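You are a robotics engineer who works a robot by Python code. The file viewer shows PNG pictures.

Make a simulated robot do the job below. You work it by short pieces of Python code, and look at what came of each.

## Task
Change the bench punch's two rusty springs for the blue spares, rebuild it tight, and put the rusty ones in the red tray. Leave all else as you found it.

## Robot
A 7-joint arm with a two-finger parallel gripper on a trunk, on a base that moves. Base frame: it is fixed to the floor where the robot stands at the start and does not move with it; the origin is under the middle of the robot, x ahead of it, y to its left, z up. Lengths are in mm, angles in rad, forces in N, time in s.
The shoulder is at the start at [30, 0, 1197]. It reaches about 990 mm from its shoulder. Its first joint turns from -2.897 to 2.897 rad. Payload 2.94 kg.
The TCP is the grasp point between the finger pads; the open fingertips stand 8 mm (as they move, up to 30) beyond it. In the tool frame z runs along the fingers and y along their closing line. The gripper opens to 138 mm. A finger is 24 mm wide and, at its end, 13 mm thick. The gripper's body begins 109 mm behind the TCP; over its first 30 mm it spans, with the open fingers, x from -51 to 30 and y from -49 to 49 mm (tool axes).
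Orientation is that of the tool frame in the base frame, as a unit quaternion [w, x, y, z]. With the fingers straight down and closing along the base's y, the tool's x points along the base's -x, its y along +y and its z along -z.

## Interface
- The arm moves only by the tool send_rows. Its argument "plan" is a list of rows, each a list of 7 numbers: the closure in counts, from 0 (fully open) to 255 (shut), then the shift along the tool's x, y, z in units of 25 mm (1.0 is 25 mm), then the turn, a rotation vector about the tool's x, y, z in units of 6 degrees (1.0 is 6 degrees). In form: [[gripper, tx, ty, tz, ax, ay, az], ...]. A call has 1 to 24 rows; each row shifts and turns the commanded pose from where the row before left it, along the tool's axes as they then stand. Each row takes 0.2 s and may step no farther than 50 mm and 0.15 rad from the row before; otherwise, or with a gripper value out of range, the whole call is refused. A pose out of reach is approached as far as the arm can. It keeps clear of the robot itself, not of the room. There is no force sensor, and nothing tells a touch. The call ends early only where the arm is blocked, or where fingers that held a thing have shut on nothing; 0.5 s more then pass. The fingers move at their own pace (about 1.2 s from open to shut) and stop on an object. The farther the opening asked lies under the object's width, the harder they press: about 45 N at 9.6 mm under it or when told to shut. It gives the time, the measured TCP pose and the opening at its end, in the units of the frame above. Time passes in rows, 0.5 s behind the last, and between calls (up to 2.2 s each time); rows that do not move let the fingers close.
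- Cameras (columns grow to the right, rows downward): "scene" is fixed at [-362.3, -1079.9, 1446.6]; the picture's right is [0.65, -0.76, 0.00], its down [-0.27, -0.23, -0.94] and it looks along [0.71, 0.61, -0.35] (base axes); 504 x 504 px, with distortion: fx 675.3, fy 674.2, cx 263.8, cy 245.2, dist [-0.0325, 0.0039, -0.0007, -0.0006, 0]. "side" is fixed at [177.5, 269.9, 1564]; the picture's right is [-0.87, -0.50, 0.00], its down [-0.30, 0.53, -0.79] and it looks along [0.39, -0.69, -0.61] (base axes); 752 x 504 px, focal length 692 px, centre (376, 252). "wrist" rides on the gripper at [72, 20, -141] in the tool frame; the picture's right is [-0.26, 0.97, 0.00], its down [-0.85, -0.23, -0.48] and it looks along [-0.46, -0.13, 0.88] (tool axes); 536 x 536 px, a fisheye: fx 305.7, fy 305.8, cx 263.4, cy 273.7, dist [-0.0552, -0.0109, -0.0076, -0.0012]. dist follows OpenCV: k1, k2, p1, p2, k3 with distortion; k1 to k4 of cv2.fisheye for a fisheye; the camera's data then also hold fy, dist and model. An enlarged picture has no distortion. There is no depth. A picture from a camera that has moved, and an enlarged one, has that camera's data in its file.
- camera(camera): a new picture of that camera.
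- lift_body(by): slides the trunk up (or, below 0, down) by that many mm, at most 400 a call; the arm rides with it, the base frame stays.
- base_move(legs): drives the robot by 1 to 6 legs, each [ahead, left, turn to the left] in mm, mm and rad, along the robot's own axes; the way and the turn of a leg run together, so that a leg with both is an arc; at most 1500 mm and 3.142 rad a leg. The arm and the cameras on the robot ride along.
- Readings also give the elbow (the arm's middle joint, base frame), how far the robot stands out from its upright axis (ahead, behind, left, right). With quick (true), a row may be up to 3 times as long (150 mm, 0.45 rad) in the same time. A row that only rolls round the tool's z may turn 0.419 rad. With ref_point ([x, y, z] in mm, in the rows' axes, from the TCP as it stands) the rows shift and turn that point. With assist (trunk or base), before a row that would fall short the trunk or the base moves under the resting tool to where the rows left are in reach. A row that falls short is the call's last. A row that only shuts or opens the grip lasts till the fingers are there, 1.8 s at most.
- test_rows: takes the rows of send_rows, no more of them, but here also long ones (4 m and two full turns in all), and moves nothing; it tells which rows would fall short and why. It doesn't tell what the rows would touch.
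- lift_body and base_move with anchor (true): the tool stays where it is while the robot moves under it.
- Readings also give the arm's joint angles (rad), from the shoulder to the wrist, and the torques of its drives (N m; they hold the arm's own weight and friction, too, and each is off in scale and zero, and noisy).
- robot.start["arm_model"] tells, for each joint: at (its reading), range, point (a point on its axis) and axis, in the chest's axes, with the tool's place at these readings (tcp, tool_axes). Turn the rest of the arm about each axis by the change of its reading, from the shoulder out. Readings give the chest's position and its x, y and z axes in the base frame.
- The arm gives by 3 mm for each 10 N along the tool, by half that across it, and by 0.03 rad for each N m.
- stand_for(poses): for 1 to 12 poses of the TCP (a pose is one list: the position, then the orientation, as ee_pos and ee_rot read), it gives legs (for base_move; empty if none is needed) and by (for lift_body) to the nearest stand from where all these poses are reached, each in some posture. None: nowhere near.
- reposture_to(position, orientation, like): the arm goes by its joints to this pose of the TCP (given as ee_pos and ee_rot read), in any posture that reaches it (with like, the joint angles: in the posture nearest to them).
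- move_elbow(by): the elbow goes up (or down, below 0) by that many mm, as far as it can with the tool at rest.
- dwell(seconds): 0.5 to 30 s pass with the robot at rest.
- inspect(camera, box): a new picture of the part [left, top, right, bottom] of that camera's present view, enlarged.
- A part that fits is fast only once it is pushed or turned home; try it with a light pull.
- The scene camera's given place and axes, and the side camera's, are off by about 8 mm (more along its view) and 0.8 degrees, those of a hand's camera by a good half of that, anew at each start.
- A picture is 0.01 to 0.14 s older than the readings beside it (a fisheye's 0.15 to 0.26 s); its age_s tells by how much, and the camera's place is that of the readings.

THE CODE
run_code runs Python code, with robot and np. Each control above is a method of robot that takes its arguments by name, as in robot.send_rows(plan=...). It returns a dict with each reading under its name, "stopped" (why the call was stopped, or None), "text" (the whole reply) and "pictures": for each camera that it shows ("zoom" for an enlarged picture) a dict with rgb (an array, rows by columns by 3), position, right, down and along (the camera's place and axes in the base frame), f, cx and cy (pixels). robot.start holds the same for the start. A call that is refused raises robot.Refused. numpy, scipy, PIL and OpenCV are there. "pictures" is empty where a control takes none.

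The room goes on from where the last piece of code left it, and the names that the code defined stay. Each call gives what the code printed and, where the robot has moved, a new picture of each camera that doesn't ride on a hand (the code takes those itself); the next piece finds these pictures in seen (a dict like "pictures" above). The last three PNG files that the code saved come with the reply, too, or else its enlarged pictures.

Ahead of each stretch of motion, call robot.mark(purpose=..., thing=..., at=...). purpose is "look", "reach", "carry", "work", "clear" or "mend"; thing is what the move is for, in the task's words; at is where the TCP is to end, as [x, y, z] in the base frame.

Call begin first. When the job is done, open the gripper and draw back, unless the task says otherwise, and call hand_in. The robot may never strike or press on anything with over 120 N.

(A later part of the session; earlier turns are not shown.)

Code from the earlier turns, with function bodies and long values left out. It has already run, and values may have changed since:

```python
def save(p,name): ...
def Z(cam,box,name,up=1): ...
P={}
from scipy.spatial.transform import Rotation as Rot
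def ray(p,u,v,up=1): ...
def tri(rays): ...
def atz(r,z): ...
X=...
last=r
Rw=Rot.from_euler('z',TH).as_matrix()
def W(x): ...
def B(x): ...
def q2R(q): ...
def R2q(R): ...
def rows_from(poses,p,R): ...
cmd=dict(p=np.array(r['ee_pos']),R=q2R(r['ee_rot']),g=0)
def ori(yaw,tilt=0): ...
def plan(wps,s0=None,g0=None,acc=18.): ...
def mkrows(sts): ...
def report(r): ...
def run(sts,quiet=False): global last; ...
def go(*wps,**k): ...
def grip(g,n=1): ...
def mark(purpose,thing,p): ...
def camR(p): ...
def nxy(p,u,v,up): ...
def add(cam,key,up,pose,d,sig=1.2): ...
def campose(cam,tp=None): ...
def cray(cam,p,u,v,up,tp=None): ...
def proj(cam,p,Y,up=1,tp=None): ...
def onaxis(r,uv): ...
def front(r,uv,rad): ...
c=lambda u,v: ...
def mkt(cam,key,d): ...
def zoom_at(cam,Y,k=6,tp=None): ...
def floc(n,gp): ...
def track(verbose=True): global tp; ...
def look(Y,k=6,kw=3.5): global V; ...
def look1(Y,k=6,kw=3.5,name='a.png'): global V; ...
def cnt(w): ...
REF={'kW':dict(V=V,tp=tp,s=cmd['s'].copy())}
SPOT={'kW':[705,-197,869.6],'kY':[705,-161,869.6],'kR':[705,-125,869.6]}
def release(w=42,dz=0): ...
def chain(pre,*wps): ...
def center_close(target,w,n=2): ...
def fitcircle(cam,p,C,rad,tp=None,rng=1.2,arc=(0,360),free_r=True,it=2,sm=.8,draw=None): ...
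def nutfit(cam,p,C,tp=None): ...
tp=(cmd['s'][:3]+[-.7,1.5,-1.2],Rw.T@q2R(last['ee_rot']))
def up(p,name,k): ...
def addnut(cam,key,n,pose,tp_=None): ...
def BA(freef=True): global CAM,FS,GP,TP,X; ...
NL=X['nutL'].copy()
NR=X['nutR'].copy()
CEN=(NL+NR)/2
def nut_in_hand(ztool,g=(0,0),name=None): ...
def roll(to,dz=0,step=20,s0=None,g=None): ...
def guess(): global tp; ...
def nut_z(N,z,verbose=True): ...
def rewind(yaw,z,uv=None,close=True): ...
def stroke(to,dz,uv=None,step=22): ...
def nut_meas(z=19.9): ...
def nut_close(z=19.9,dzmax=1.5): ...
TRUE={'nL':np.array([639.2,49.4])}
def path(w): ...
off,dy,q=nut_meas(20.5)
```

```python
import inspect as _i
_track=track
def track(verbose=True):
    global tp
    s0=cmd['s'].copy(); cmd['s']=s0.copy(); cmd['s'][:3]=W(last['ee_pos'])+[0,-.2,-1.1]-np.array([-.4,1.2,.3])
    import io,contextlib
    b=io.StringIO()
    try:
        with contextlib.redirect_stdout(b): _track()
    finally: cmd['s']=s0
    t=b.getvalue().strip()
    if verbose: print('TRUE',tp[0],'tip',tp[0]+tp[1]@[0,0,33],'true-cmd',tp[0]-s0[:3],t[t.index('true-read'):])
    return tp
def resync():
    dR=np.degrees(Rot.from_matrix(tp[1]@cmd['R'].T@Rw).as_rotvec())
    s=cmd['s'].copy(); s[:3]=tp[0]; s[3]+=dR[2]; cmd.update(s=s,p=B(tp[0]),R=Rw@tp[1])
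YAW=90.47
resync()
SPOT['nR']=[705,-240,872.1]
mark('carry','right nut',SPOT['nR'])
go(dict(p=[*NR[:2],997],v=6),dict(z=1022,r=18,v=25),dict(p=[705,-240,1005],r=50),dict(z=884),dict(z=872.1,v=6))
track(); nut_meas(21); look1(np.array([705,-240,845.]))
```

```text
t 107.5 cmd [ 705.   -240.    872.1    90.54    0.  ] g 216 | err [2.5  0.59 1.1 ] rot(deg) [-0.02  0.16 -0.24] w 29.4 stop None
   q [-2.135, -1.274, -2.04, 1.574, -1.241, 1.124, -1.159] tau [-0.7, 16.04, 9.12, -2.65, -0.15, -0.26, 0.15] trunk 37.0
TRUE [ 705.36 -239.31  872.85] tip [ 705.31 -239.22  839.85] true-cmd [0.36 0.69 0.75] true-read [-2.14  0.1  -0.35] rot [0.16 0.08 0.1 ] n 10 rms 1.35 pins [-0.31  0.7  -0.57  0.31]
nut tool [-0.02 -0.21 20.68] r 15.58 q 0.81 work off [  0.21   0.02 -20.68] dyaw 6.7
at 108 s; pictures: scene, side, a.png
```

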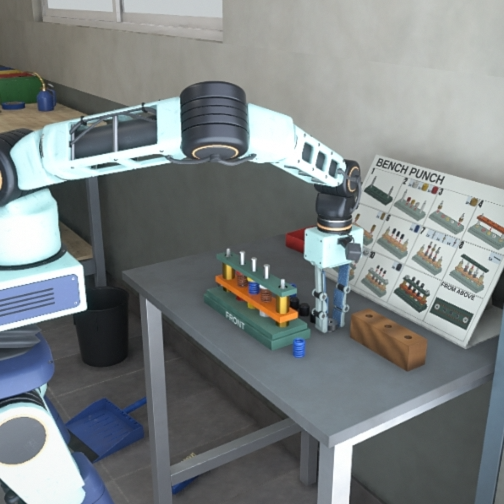

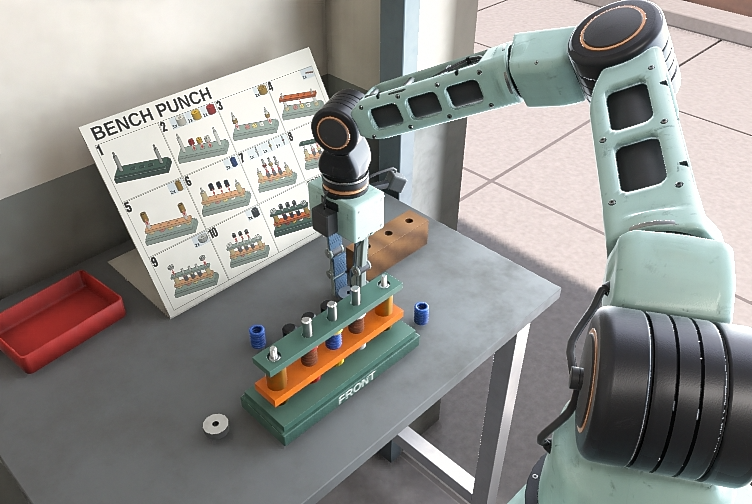

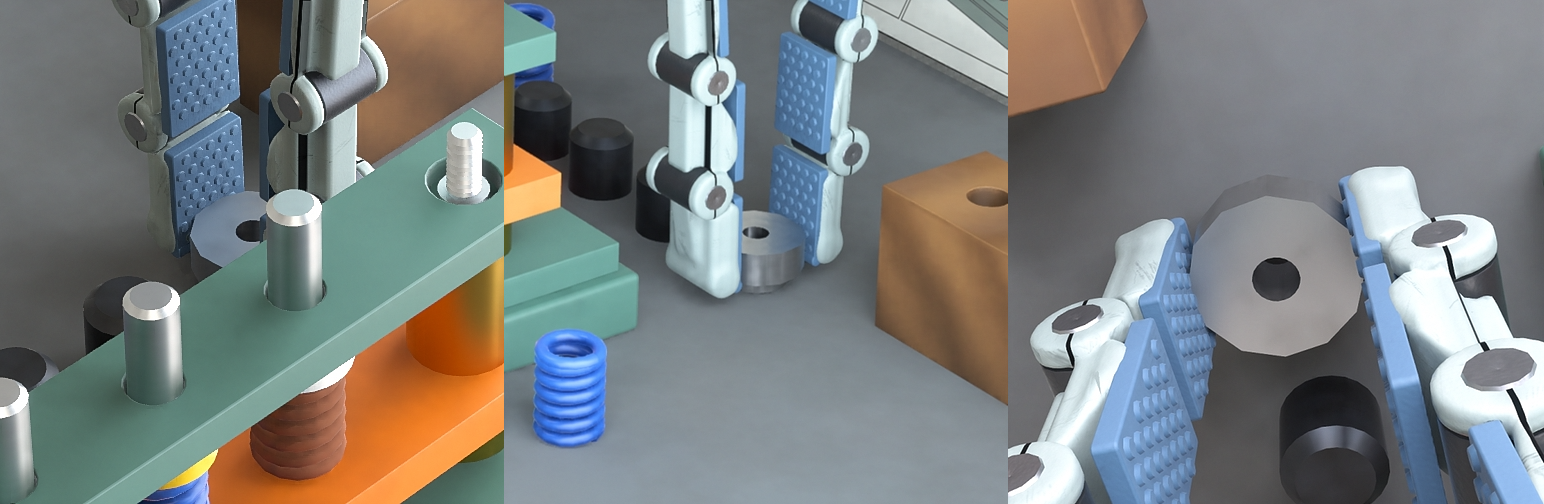

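```python
TRUE['nR']=np.array([705.5,-239.2])
mark('reach','top plate',[*CEN[:2],966.7])
run(chain(release(44,-.5),dict(z=900,r=5),dict(z=1030,r=45,g=cnt(50)),dict(p=[*CEN[:2],1032],r=22),dict(z=982,v=25),dict(z=966.7,v=10)))
track(); print(CEN); look(np.r_[CEN[:2],942])
P['s_pl']=zoom_at('side',np.r_[CEN[:2],942],4); P['c_pl']=zoom_at('scene',np.r_[CEN[:2],942],5.5)
```

```text
t 111.0 cmd [ 606.95 -122.18  966.7    90.54    0.  ] g 163 | err [ 2.05 -0.02  0.1 ] rot(deg) [-0.02  0.16 -0.24] w 50.3 stop None
   q [-2.047, -0.976, -1.859, 2.056, -1.117, 1.084, -0.822] tau [-0.14, 11.69, 8.8, -3.55, -0.06, -0.17, 0.07] trunk 37.0
TRUE [ 607.37 -121.49  966.47] tip [ 607.3  -121.46  933.47] true-cmd [ 0.42  0.69 -0.23] true-read [-1.63  0.7  -0.33] rot [ 0.06  0.12 -0.12] n 15 rms 0.72 pins [-0.38  0.01 -0.42  0.09]
[ 606.95 -122.18  958.38]
at 111 s; pictures: scene, side, a.png, b.png, c.png
```

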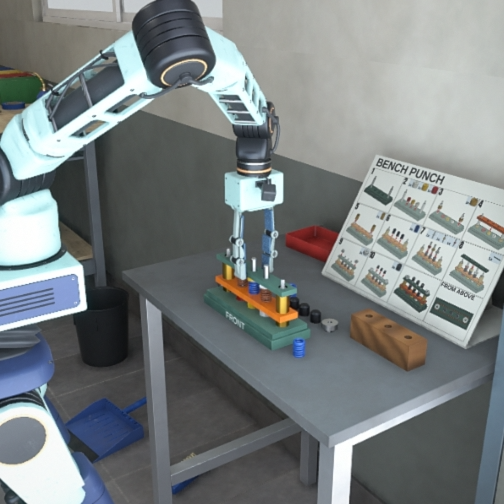

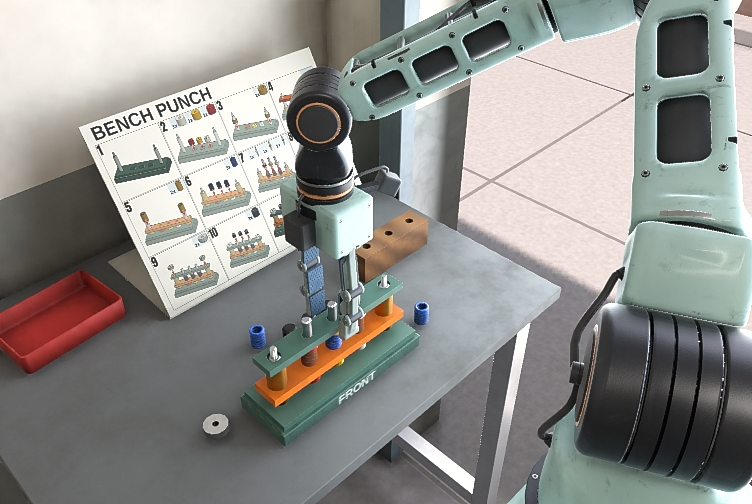

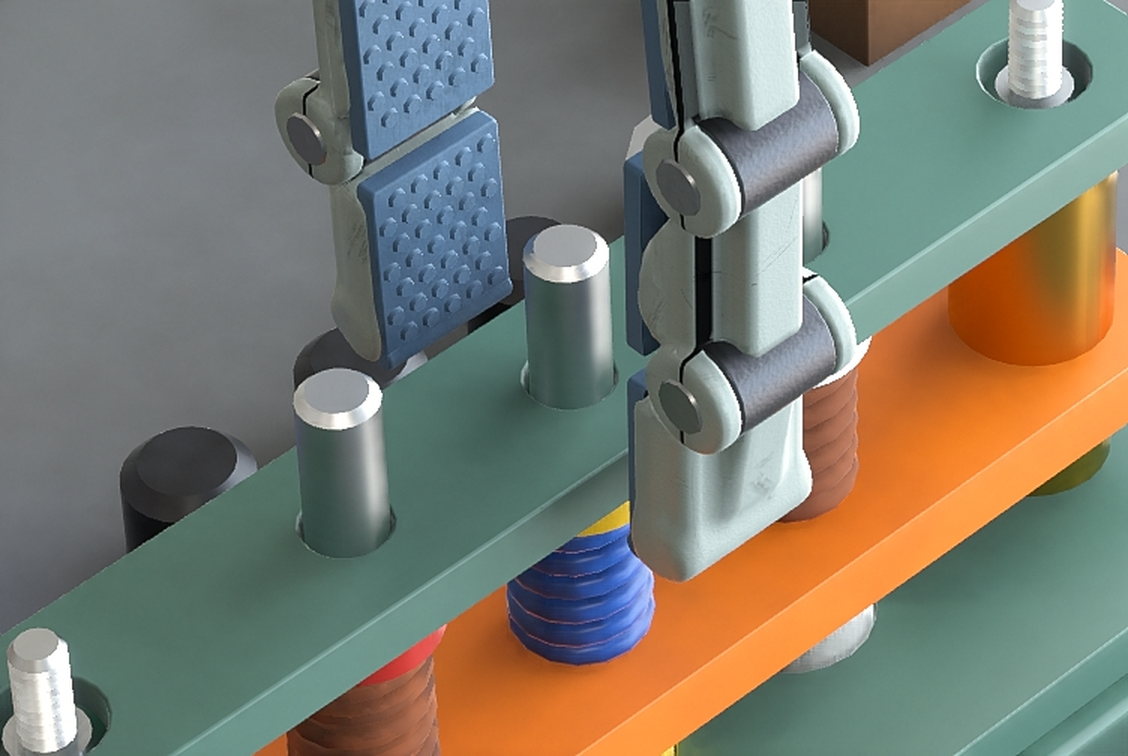

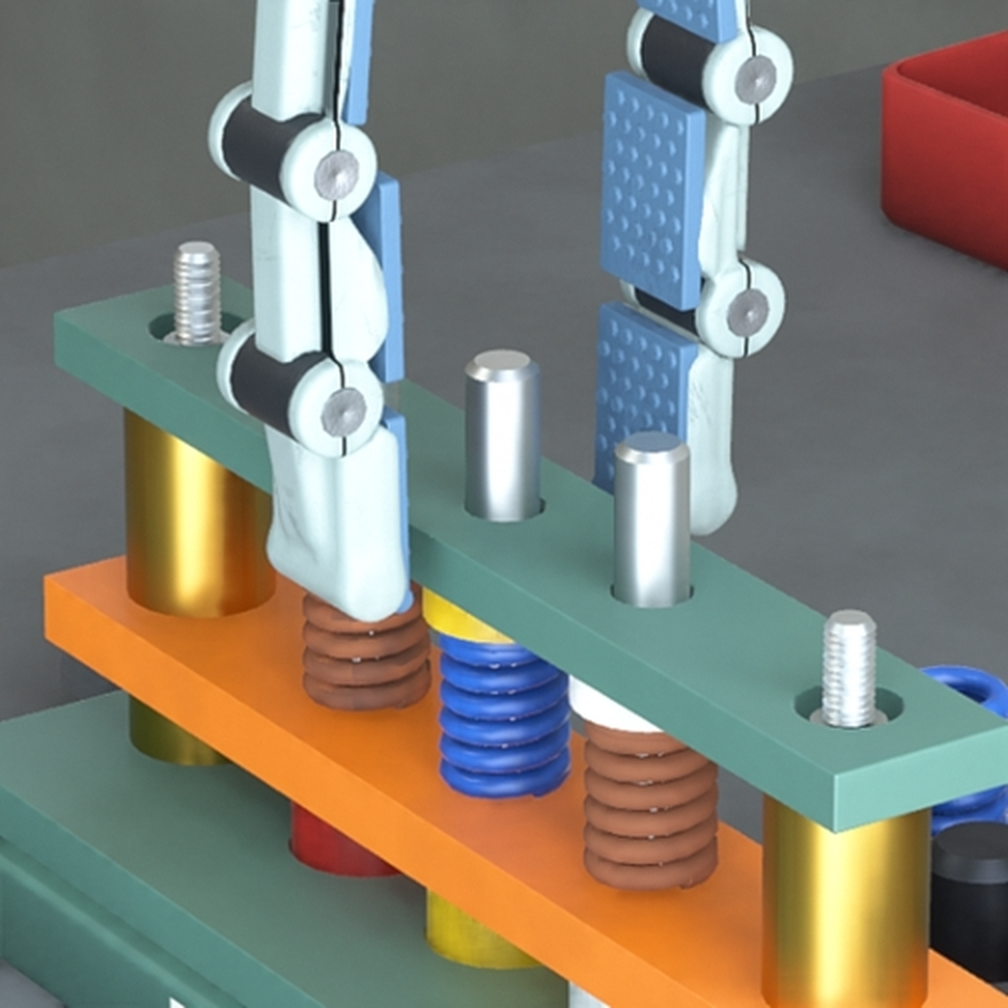

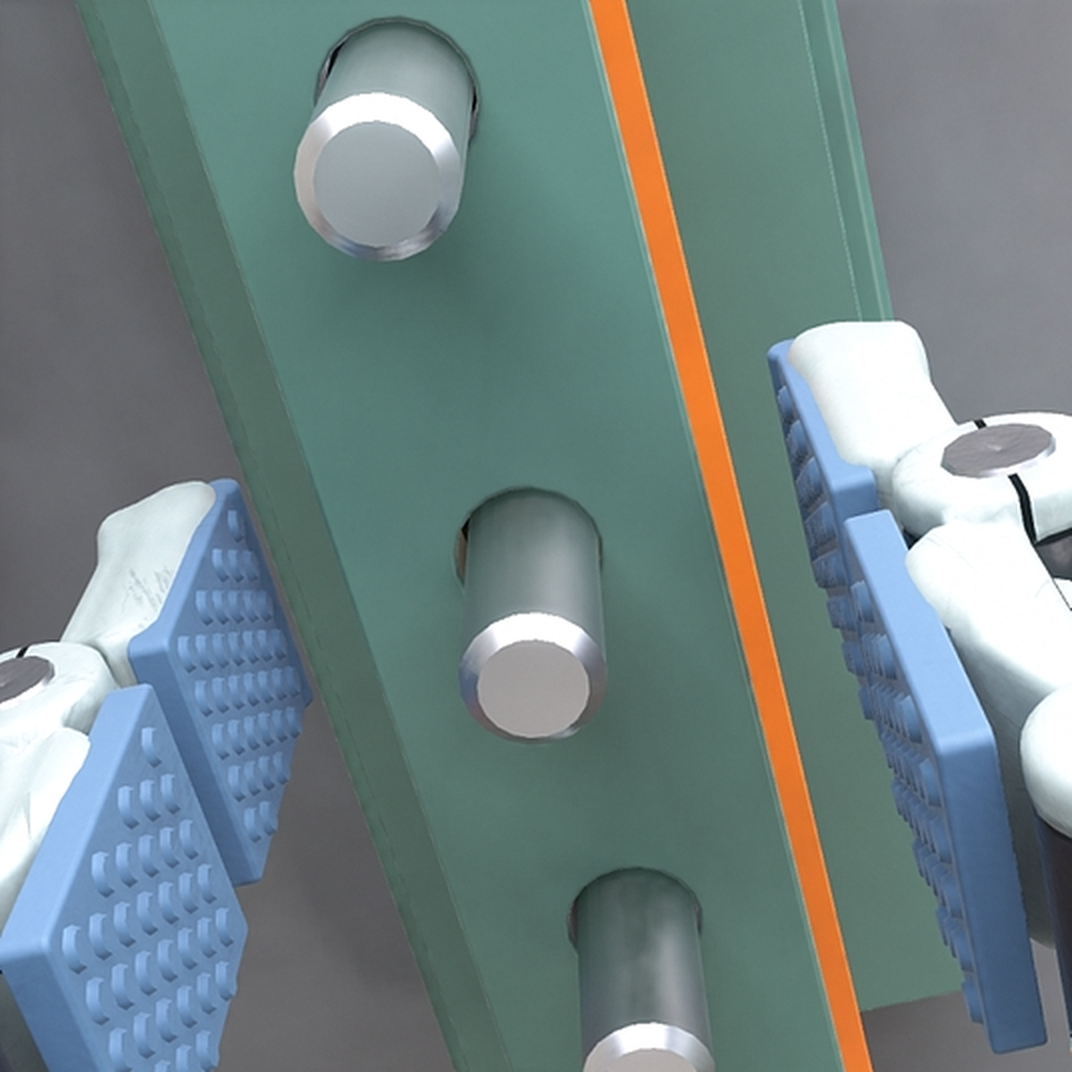

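```python
AX={'R':CEN[:2]+(NL-CEN)[:2]*41.5/94.83,'Y':CEN[:2].copy(),'W':CEN[:2]+(NR-CEN)[:2]*41.5/94.83}
def bestcircle(cam,p,C,rad,tp_=None,rng=.8,spread=.9,**k):
    best=None
    for d in[(0,0),(spread,0),(-spread,0),(0,spread),(0,-spread)]:
        try: c_=fitcircle(cam,p,np.array(C,float)+[*d,0],rad,tp_,rng=rng,**k)
        except Exception: continue
        if best is None or c_[2]>best[2]: best=c_
        if best[2]>.9: break
    return best
for k in AX: print(k,AX[k],[bestcircle(c_,V[c_],[*AX[k],967.8],4.5,tp if c_=='wrist' else None) for c_ in V])
pre=center_close([*CEN[:2],933.5],23.5); run(pre); track()
REF['plate']=dict(tp=tp,w=zoom_at('wrist',np.array([0,0,25.]),2))
mark('carry','top plate',cmd['s'][:3]+[0,0,14])
go(dict(d=[0,0,14],v=4)); track(); look1(np.r_[CEN[:2],945],k=4,kw=2.5)
```

```text
R [606.61 -80.68] [(array([606.25, -80.04, 967.8 ]), 4.48, 0.86), (array([608.24, -81.11, 967.8 ]), 4.65, 0.46), (array([606.82, -80.1 , 967.8 ]), 4.25, 0.69)]
Y [ 606.95 -122.18] [(array([ 606.44, -121.97,  967.8 ]), 4.46, 0.9), (array([ 606.41, -122.18,  967.8 ]), 4.55, 0.68), (array([ 607.07, -121.78,  967.8 ]), 4.47, 0.99)]
W [ 607.29 -163.68] [(array([ 607.04, -164.36,  967.8 ]), 4.44, 0.51), (array([ 607.08, -164.09,  967.8 ]), 4.5, 0.56), (array([ 607.83, -163.82,  967.8 ]), 4.47, 0.94)]
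trim [-0.36 -0.72  0.03]
t 111.9 cmd [ 606.59 -122.9   966.73   90.54    0.  ] g 212 | err [0.48 1.32 0.97] rot(deg) [-0.02  0.16 -0.24] w 34.0 stop None
   q [-2.044, -0.976, -1.857, 2.058, -1.117, 1.084, -0.824] tau [-0.59, 11.2, 8.64, -3.67, -0.02, -0.06, 0.06] trunk 37.0
TRUE [ 606.84 -122.51  966.84] tip [ 606.8  -122.47  933.84] true-cmd [0.25 0.4  0.11] true-read [-0.23 -0.92 -0.86] rot [ 0.06  0.08 -0.13] n 14 rms 0.68 pins [-0.34  0.29 -0.39  0.18]
t 113.0 cmd [ 606.59 -122.9   980.73   90.54    0.  ] g 212 | err [1.06 1.48 0.87] rot(deg) [-0.02  0.16 -0.24] w 34.0 stop None
   q [-2.028, -0.956, -1.827, 2.051, -1.087, 1.105, -0.84] tau [-0.49, 11.69, 8.73, -4.46, -0.07, -0.14, 0.02] trunk 37.0
TRUE [ 606.97 -122.37  980.18] tip [ 606.95 -122.33  947.18] true-cmd [ 0.38  0.53 -0.55] true-read [-0.68 -0.95 -1.42] rot [ 0.08  0.04 -0.12] n 14 rms 0.71 pins [-0.43  0.17 -0.49  0.02]
at 113 s; pictures: scene, side, a.png
```

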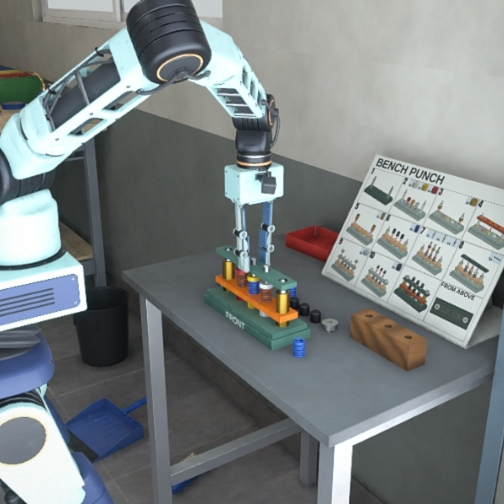

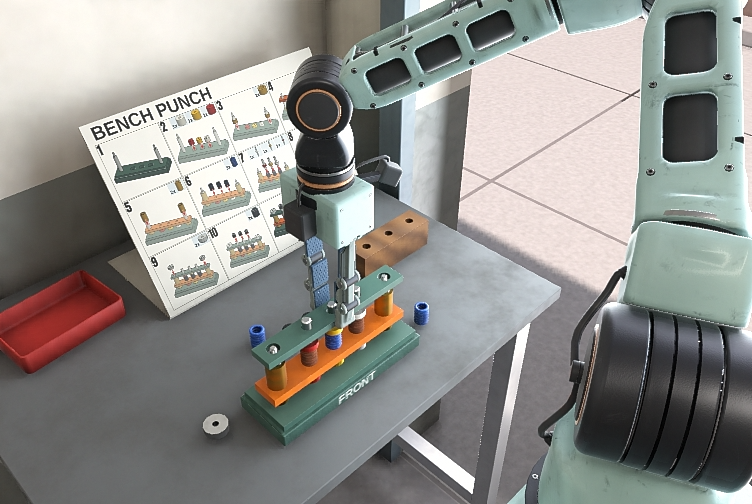

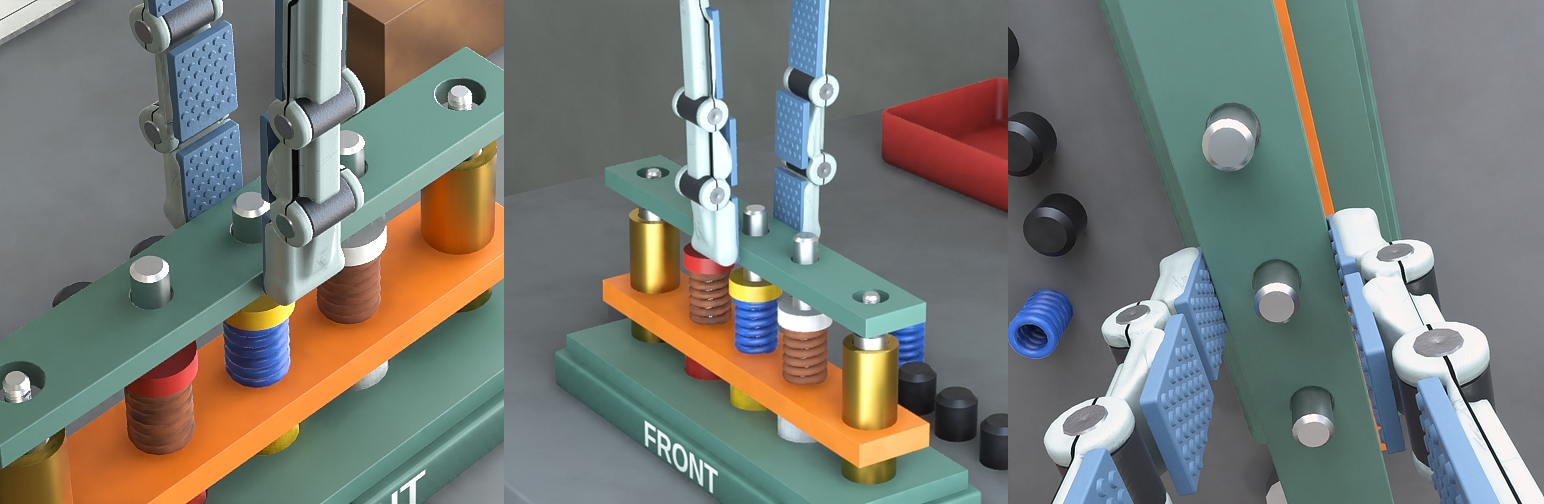

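```python
SPOT['pl']=[790,-122,869.0]
mark('carry','top plate',SPOT['pl'])
go(dict(z=1006,v=7),dict(z=1035,r=22,v=25),dict(p=[790,-122,1020],r=70),dict(z=882),dict(z=869.0,v=6))
track(); look1(np.array([790,-122,845.]),k=4,kw=2.5)
```

```text
t 116.3 cmd [ 790.   -122.    869.     90.54    0.  ] g 212 | err [0.65 0.72 2.2 ] rot(deg) [-0.02  0.16 -0.24] w 34.0 stop None
   q [-2.485, -1.342, -2.056, 1.297, -1.192, 1.187, -1.072] tau [0.3, 17.8, 9.5, -3.09, 0.13, -0.19, 0.03] trunk 37.0
TRUE [ 790.54 -121.31  870.92] tip [ 790.61 -121.11  837.92] true-cmd [0.54 0.69 1.92] true-read [-0.11 -0.03 -0.28] rot [ 0.35 -0.12 -0.24] n 9 rms 1.82 pins [ 0.   -0.    0.13  0.85]
at 116 s; pictures: scene, side, a.png
```

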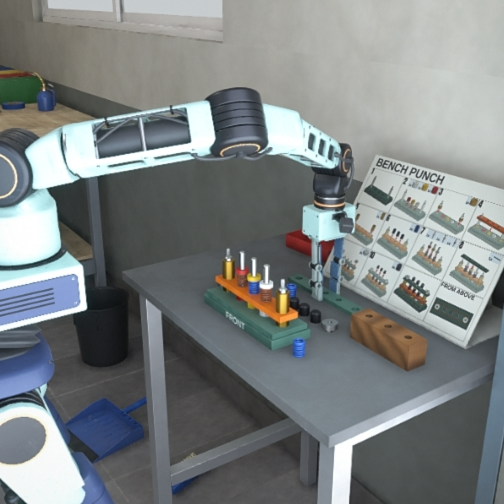

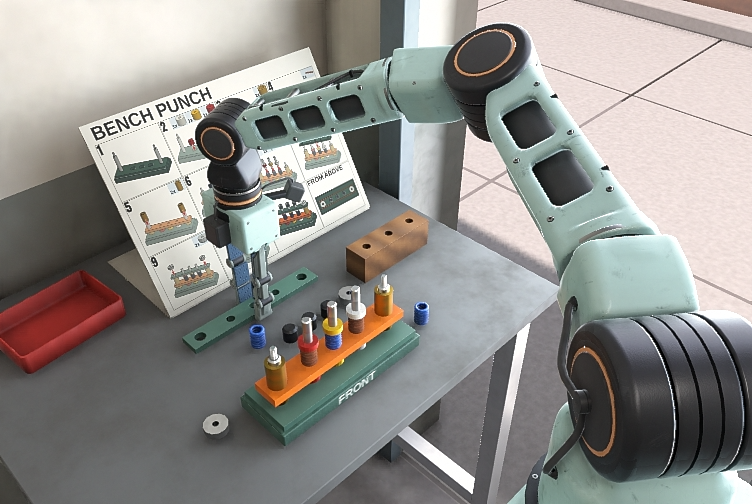

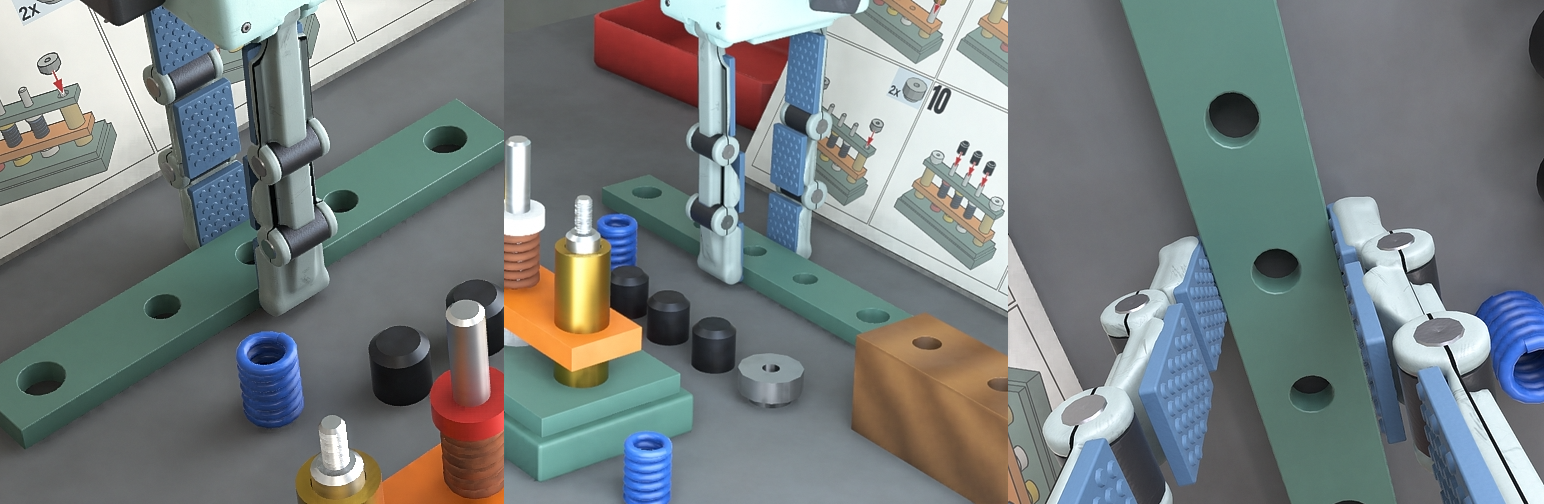

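```python
def tricircle(C,rad,rng=1.2,spread=1.5,cams=('side','scene'),**k):
    rs=[];inf=[]
    for cam in cams:
        p=zoom_at(cam,np.array(C,float)); c_=bestcircle(cam,p,C,rad,rng=rng,spread=spread,**k); d=c_[0]-CAM[cam][0]; rs.append((CAM[cam][0],d/np.linalg.norm(d))); inf.append(c_[1:])
    return tri(rs),inf
print(tricircle([791.2,-216,846],8)); print(tricircle([790,-26.3,846],8))
nut_z(np.r_[TRUE['nR'],851.7],851.7)
P['s_open']=zoom_at('side',np.r_[CEN[:2],925],5);P['c_open']=zoom_at('scene',np.r_[CEN[:2],925]); up(P['s_open'],'a.png',2);up(P['c_open'],'b.png',2.5)
```

```text
((array([ 790.47, -216.55,  846.13]), [0.38, 0.38]), [(8.5, 0.92), (8.45, 0.75)])
((array([788.85, -26.73, 846.09]), [0.44, 0.44]), [(8.53, 0.93), (8.51, 0.72)])
nut z,lat,r,ang,q [(850.88, 0.32, 15.52, 7.3, 0.91), (851.23, -1.01, 15.47, 7.3, 0.65)] tri [-0.89 -0.57 -0.27]
at 116 s; pictures: a.png, b.png
```

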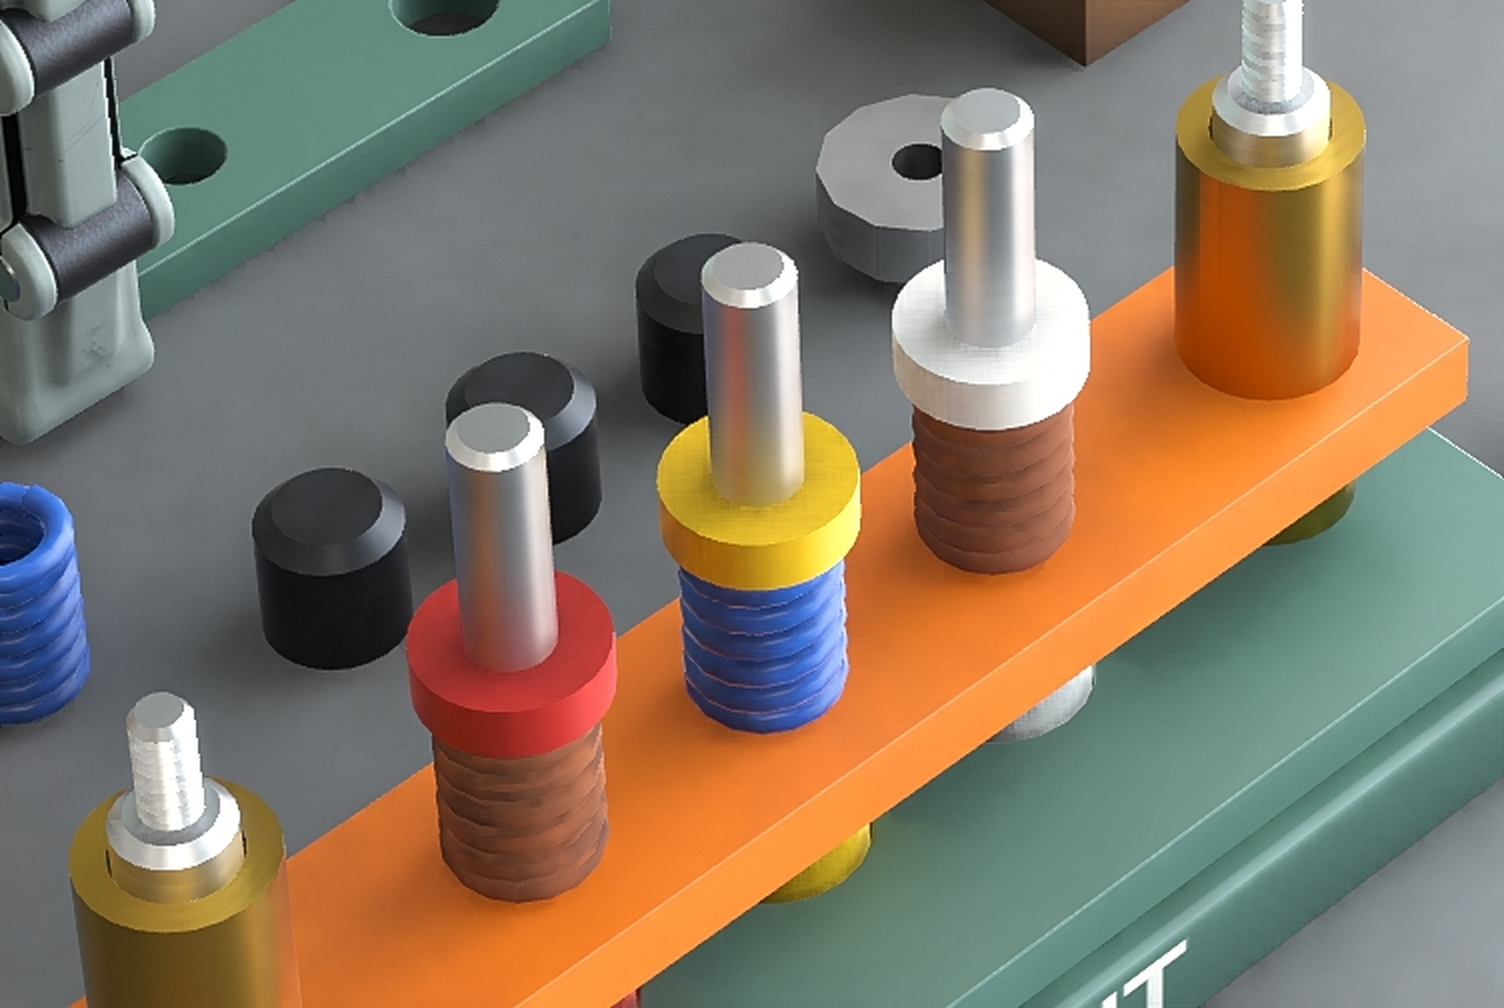

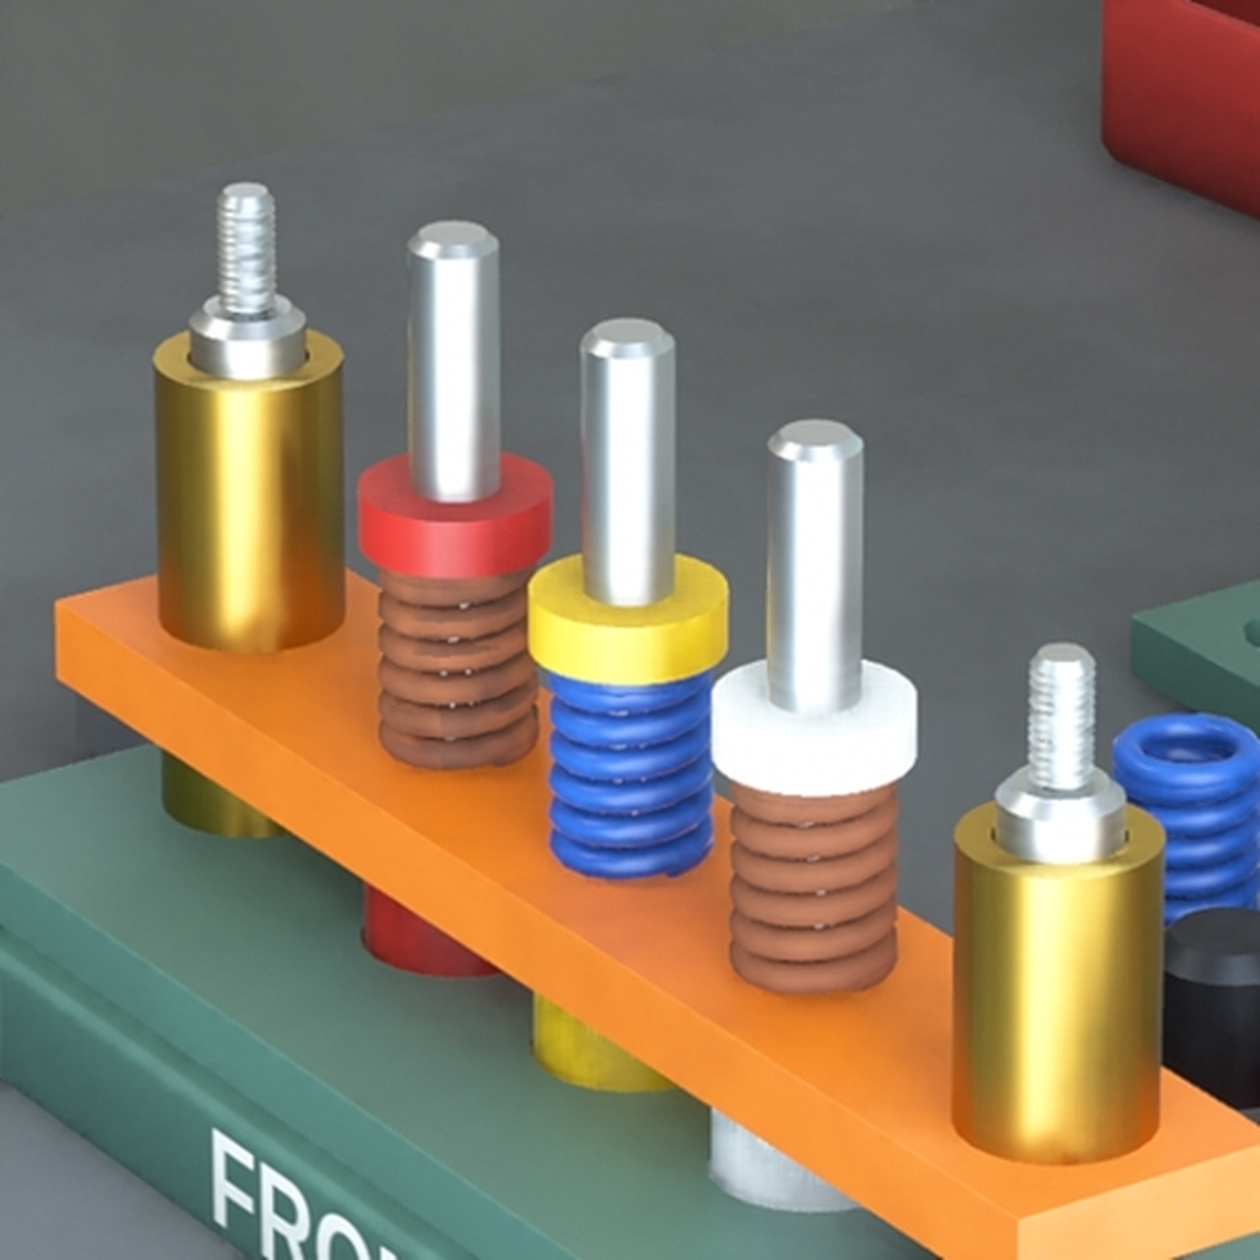

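```python
mark('reach','red punch',[*AX['R'],971])
run(chain(release(46,-1.9),dict(z=900,r=5),dict(z=1035,r=70,g=cnt(30)),dict(p=[*(AX['R']-[.3,.4]),1035],r=25),dict(z=990,v=25),dict(z=971,v=12)))
track(); print(AX['R']); look1(np.r_[AX['R'],955])
print([bestcircle(c_,V[c_],[*AX['R'],967.8],4.5,tp if c_=='wrist' else None) for c_ in V])
print(tricircle([790.5,-216.5,844.4],8.5)); print(tricircle([788.9,-26.7,844.4],8.5)); print(tricircle(X['h1'],7))
```

```text
t 119.8 cmd [606.31 -81.08 971.    90.54   0.  ] g 200 | err [0.65 1.34 0.2 ] rot(deg) [-0.04  0.32 -0.08] w 29.7 stop None
   q [-2.135, -0.962, -1.85, 2.068, -1.105, 1.082, -0.728] tau [-0.13, 11.71, 8.51, -3.68, -0.12, -0.23, 0.06] trunk 37.0
TRUE [607.33 -80.91 970.66] tip [607.19 -80.86 937.66] true-cmd [ 1.02  0.17 -0.34] true-read [ 0.37 -1.17 -0.54] rot [ 0.08  0.24 -0.06] n 14 rms 0.61 pins [-0.22  0.15 -0.35 -0.06]
[606.61 -80.68]
[(array([606.14, -80.08, 967.8 ]), 4.49, 0.65), (array([606.25, -80.35, 967.8 ]), 4.47, 0.74), (array([606.67, -80.62, 967.8 ]), 4.43, 1.0)]
((array([ 790.44, -216.68,  845.03]), [0.07, 0.07]), [(8.47, 0.65), (8.46, 0.72)])
((array([788.9 , -26.85, 844.81]), [0.15, 0.15]), [(8.52, 0.92), (8.49, 0.65)])
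((array([ 738.6 , -311.12,  885.06]), [0.01, 0.01]), [(6.82, 1.01), (6.77, 0.86)])
at 120 s; pictures: scene, side, a.png
```

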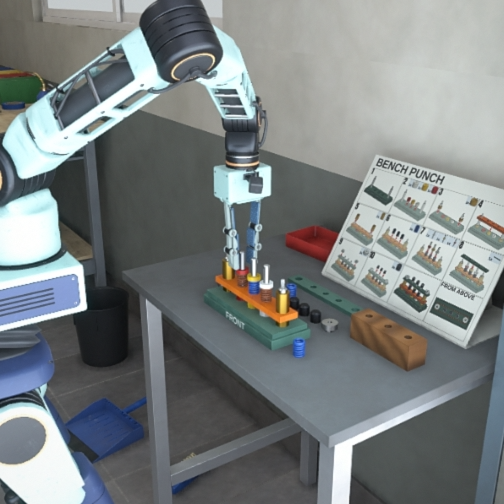

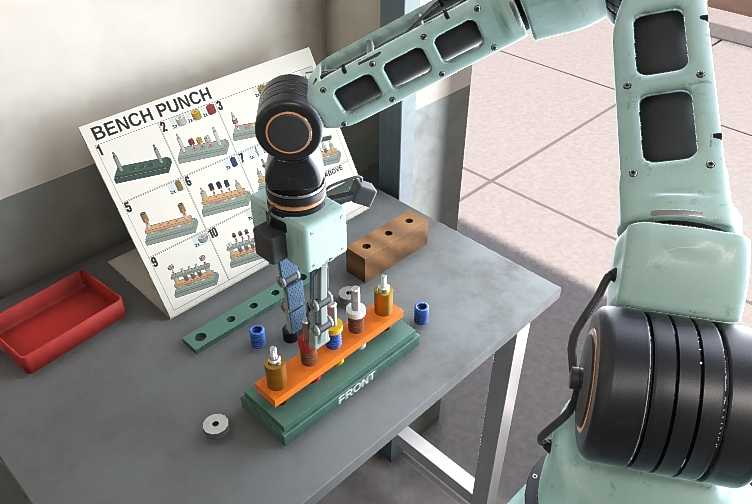

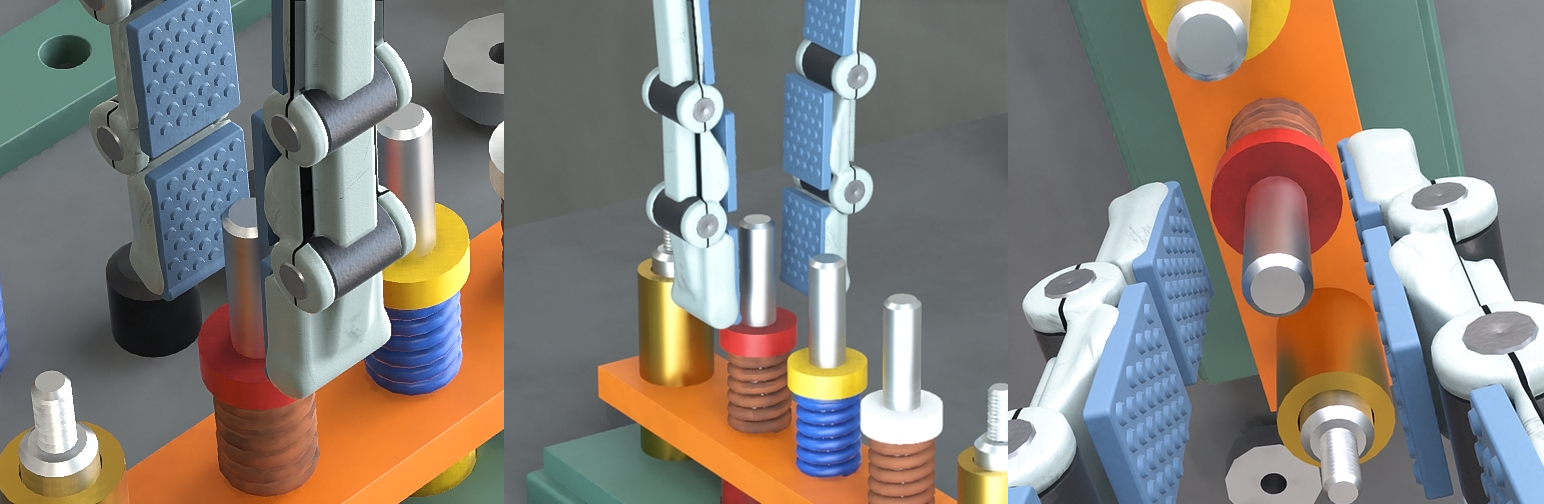

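```python
def close_at(p,w,yaw=None):
    resync(); s=cmd['s'].copy(); print('trim',np.array(p)-s[:3]); assert np.abs(np.array(p)-s[:3]).max()<3.5
    s[:3]=p; s[3]=YAW if yaw is None else yaw
    return run([(s,cnt(w))]*2)
def wzoom(l,k=4): return zoom_at('wrist',np.array(l,float),k,None)
def punch_in_hand(ztop):
    p=wzoom([0,0,ztop+20],4.5)
    a=bestcircle('wrist',p,[0,0,ztop],4.47); b=bestcircle('wrist',p,[0,0,ztop+36.3],13.2,arc=(-60,60),free_r=False)
    print('top',a,'collar',b); return a,b
close_at([606.4,-80.5,971],3); track(); REF['pR']=(tp,punch_in_hand(3.2))
mark('carry','red punch',[606.5,-80.6,1030])
go(dict(p=[606.5,-80.6,1030],v=9)); track(); punch_in_hand(3.2); look(np.r_[AX['R'],945],k=5)
```

```text
trim [-0.93  0.41  0.34]
t 120.4 cmd [606.4  -80.5  971.    90.47   0.  ] g 249 | err [0.41 0.52 1.  ] rot(deg) [-0.04  0.32 -0.01] w 12.0 stop None
   q [-2.133, -0.96, -1.847, 2.068, -1.103, 1.084, -0.728] tau [-0.7, 11.53, 8.55, -3.88, -0.09, -0.07, 0.01] trunk 37.0
TRUE [606.69 -80.54 971.57] tip [606.6  -80.51 938.57] true-cmd [ 0.29 -0.04  0.57] true-read [-0.12 -0.56 -0.43] rot [0.06 0.15 0.08] n 14 rms 0.89 pins [ 2.59 -0.67  2.63 -0.89]
top (array([-0.83, -0.01,  3.2 ]), 4.49, 1.0) collar (array([-1.05, -0.28, 39.5 ]), 13.2, 0.99)
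t 122.1 cmd [ 606.5   -80.6  1030.     90.47    0.  ] g 249 | err [ 0.05 -0.7   0.7 ] rot(deg) [-0.11  0.23 -0.01] w 12.0 stop None
   q [-2.065, -0.887, -1.717, 2.035, -0.979, 1.18, -0.796] tau [-1.04, 10.61, 8.64, -5.26, -0.01, -0.06, 0.04] trunk 37.0
TRUE [ 605.87  -81.08 1029.79] tip [605.76 -81.07 996.79] true-cmd [-0.63 -0.48 -0.21] true-read [-0.68  0.22 -0.91] rot [0.01 0.2  0.01] n 13 rms 0.58 pins [-1.   -1.6  -0.9  -1.78]
top (array([-0.8 ,  0.06,  3.2 ]), 4.48, 0.9) collar (array([ 1.56,  0.63, 39.5 ]), 13.2, 0.83)
at 122 s; pictures: scene, side, a.png, b.png, c.png
```

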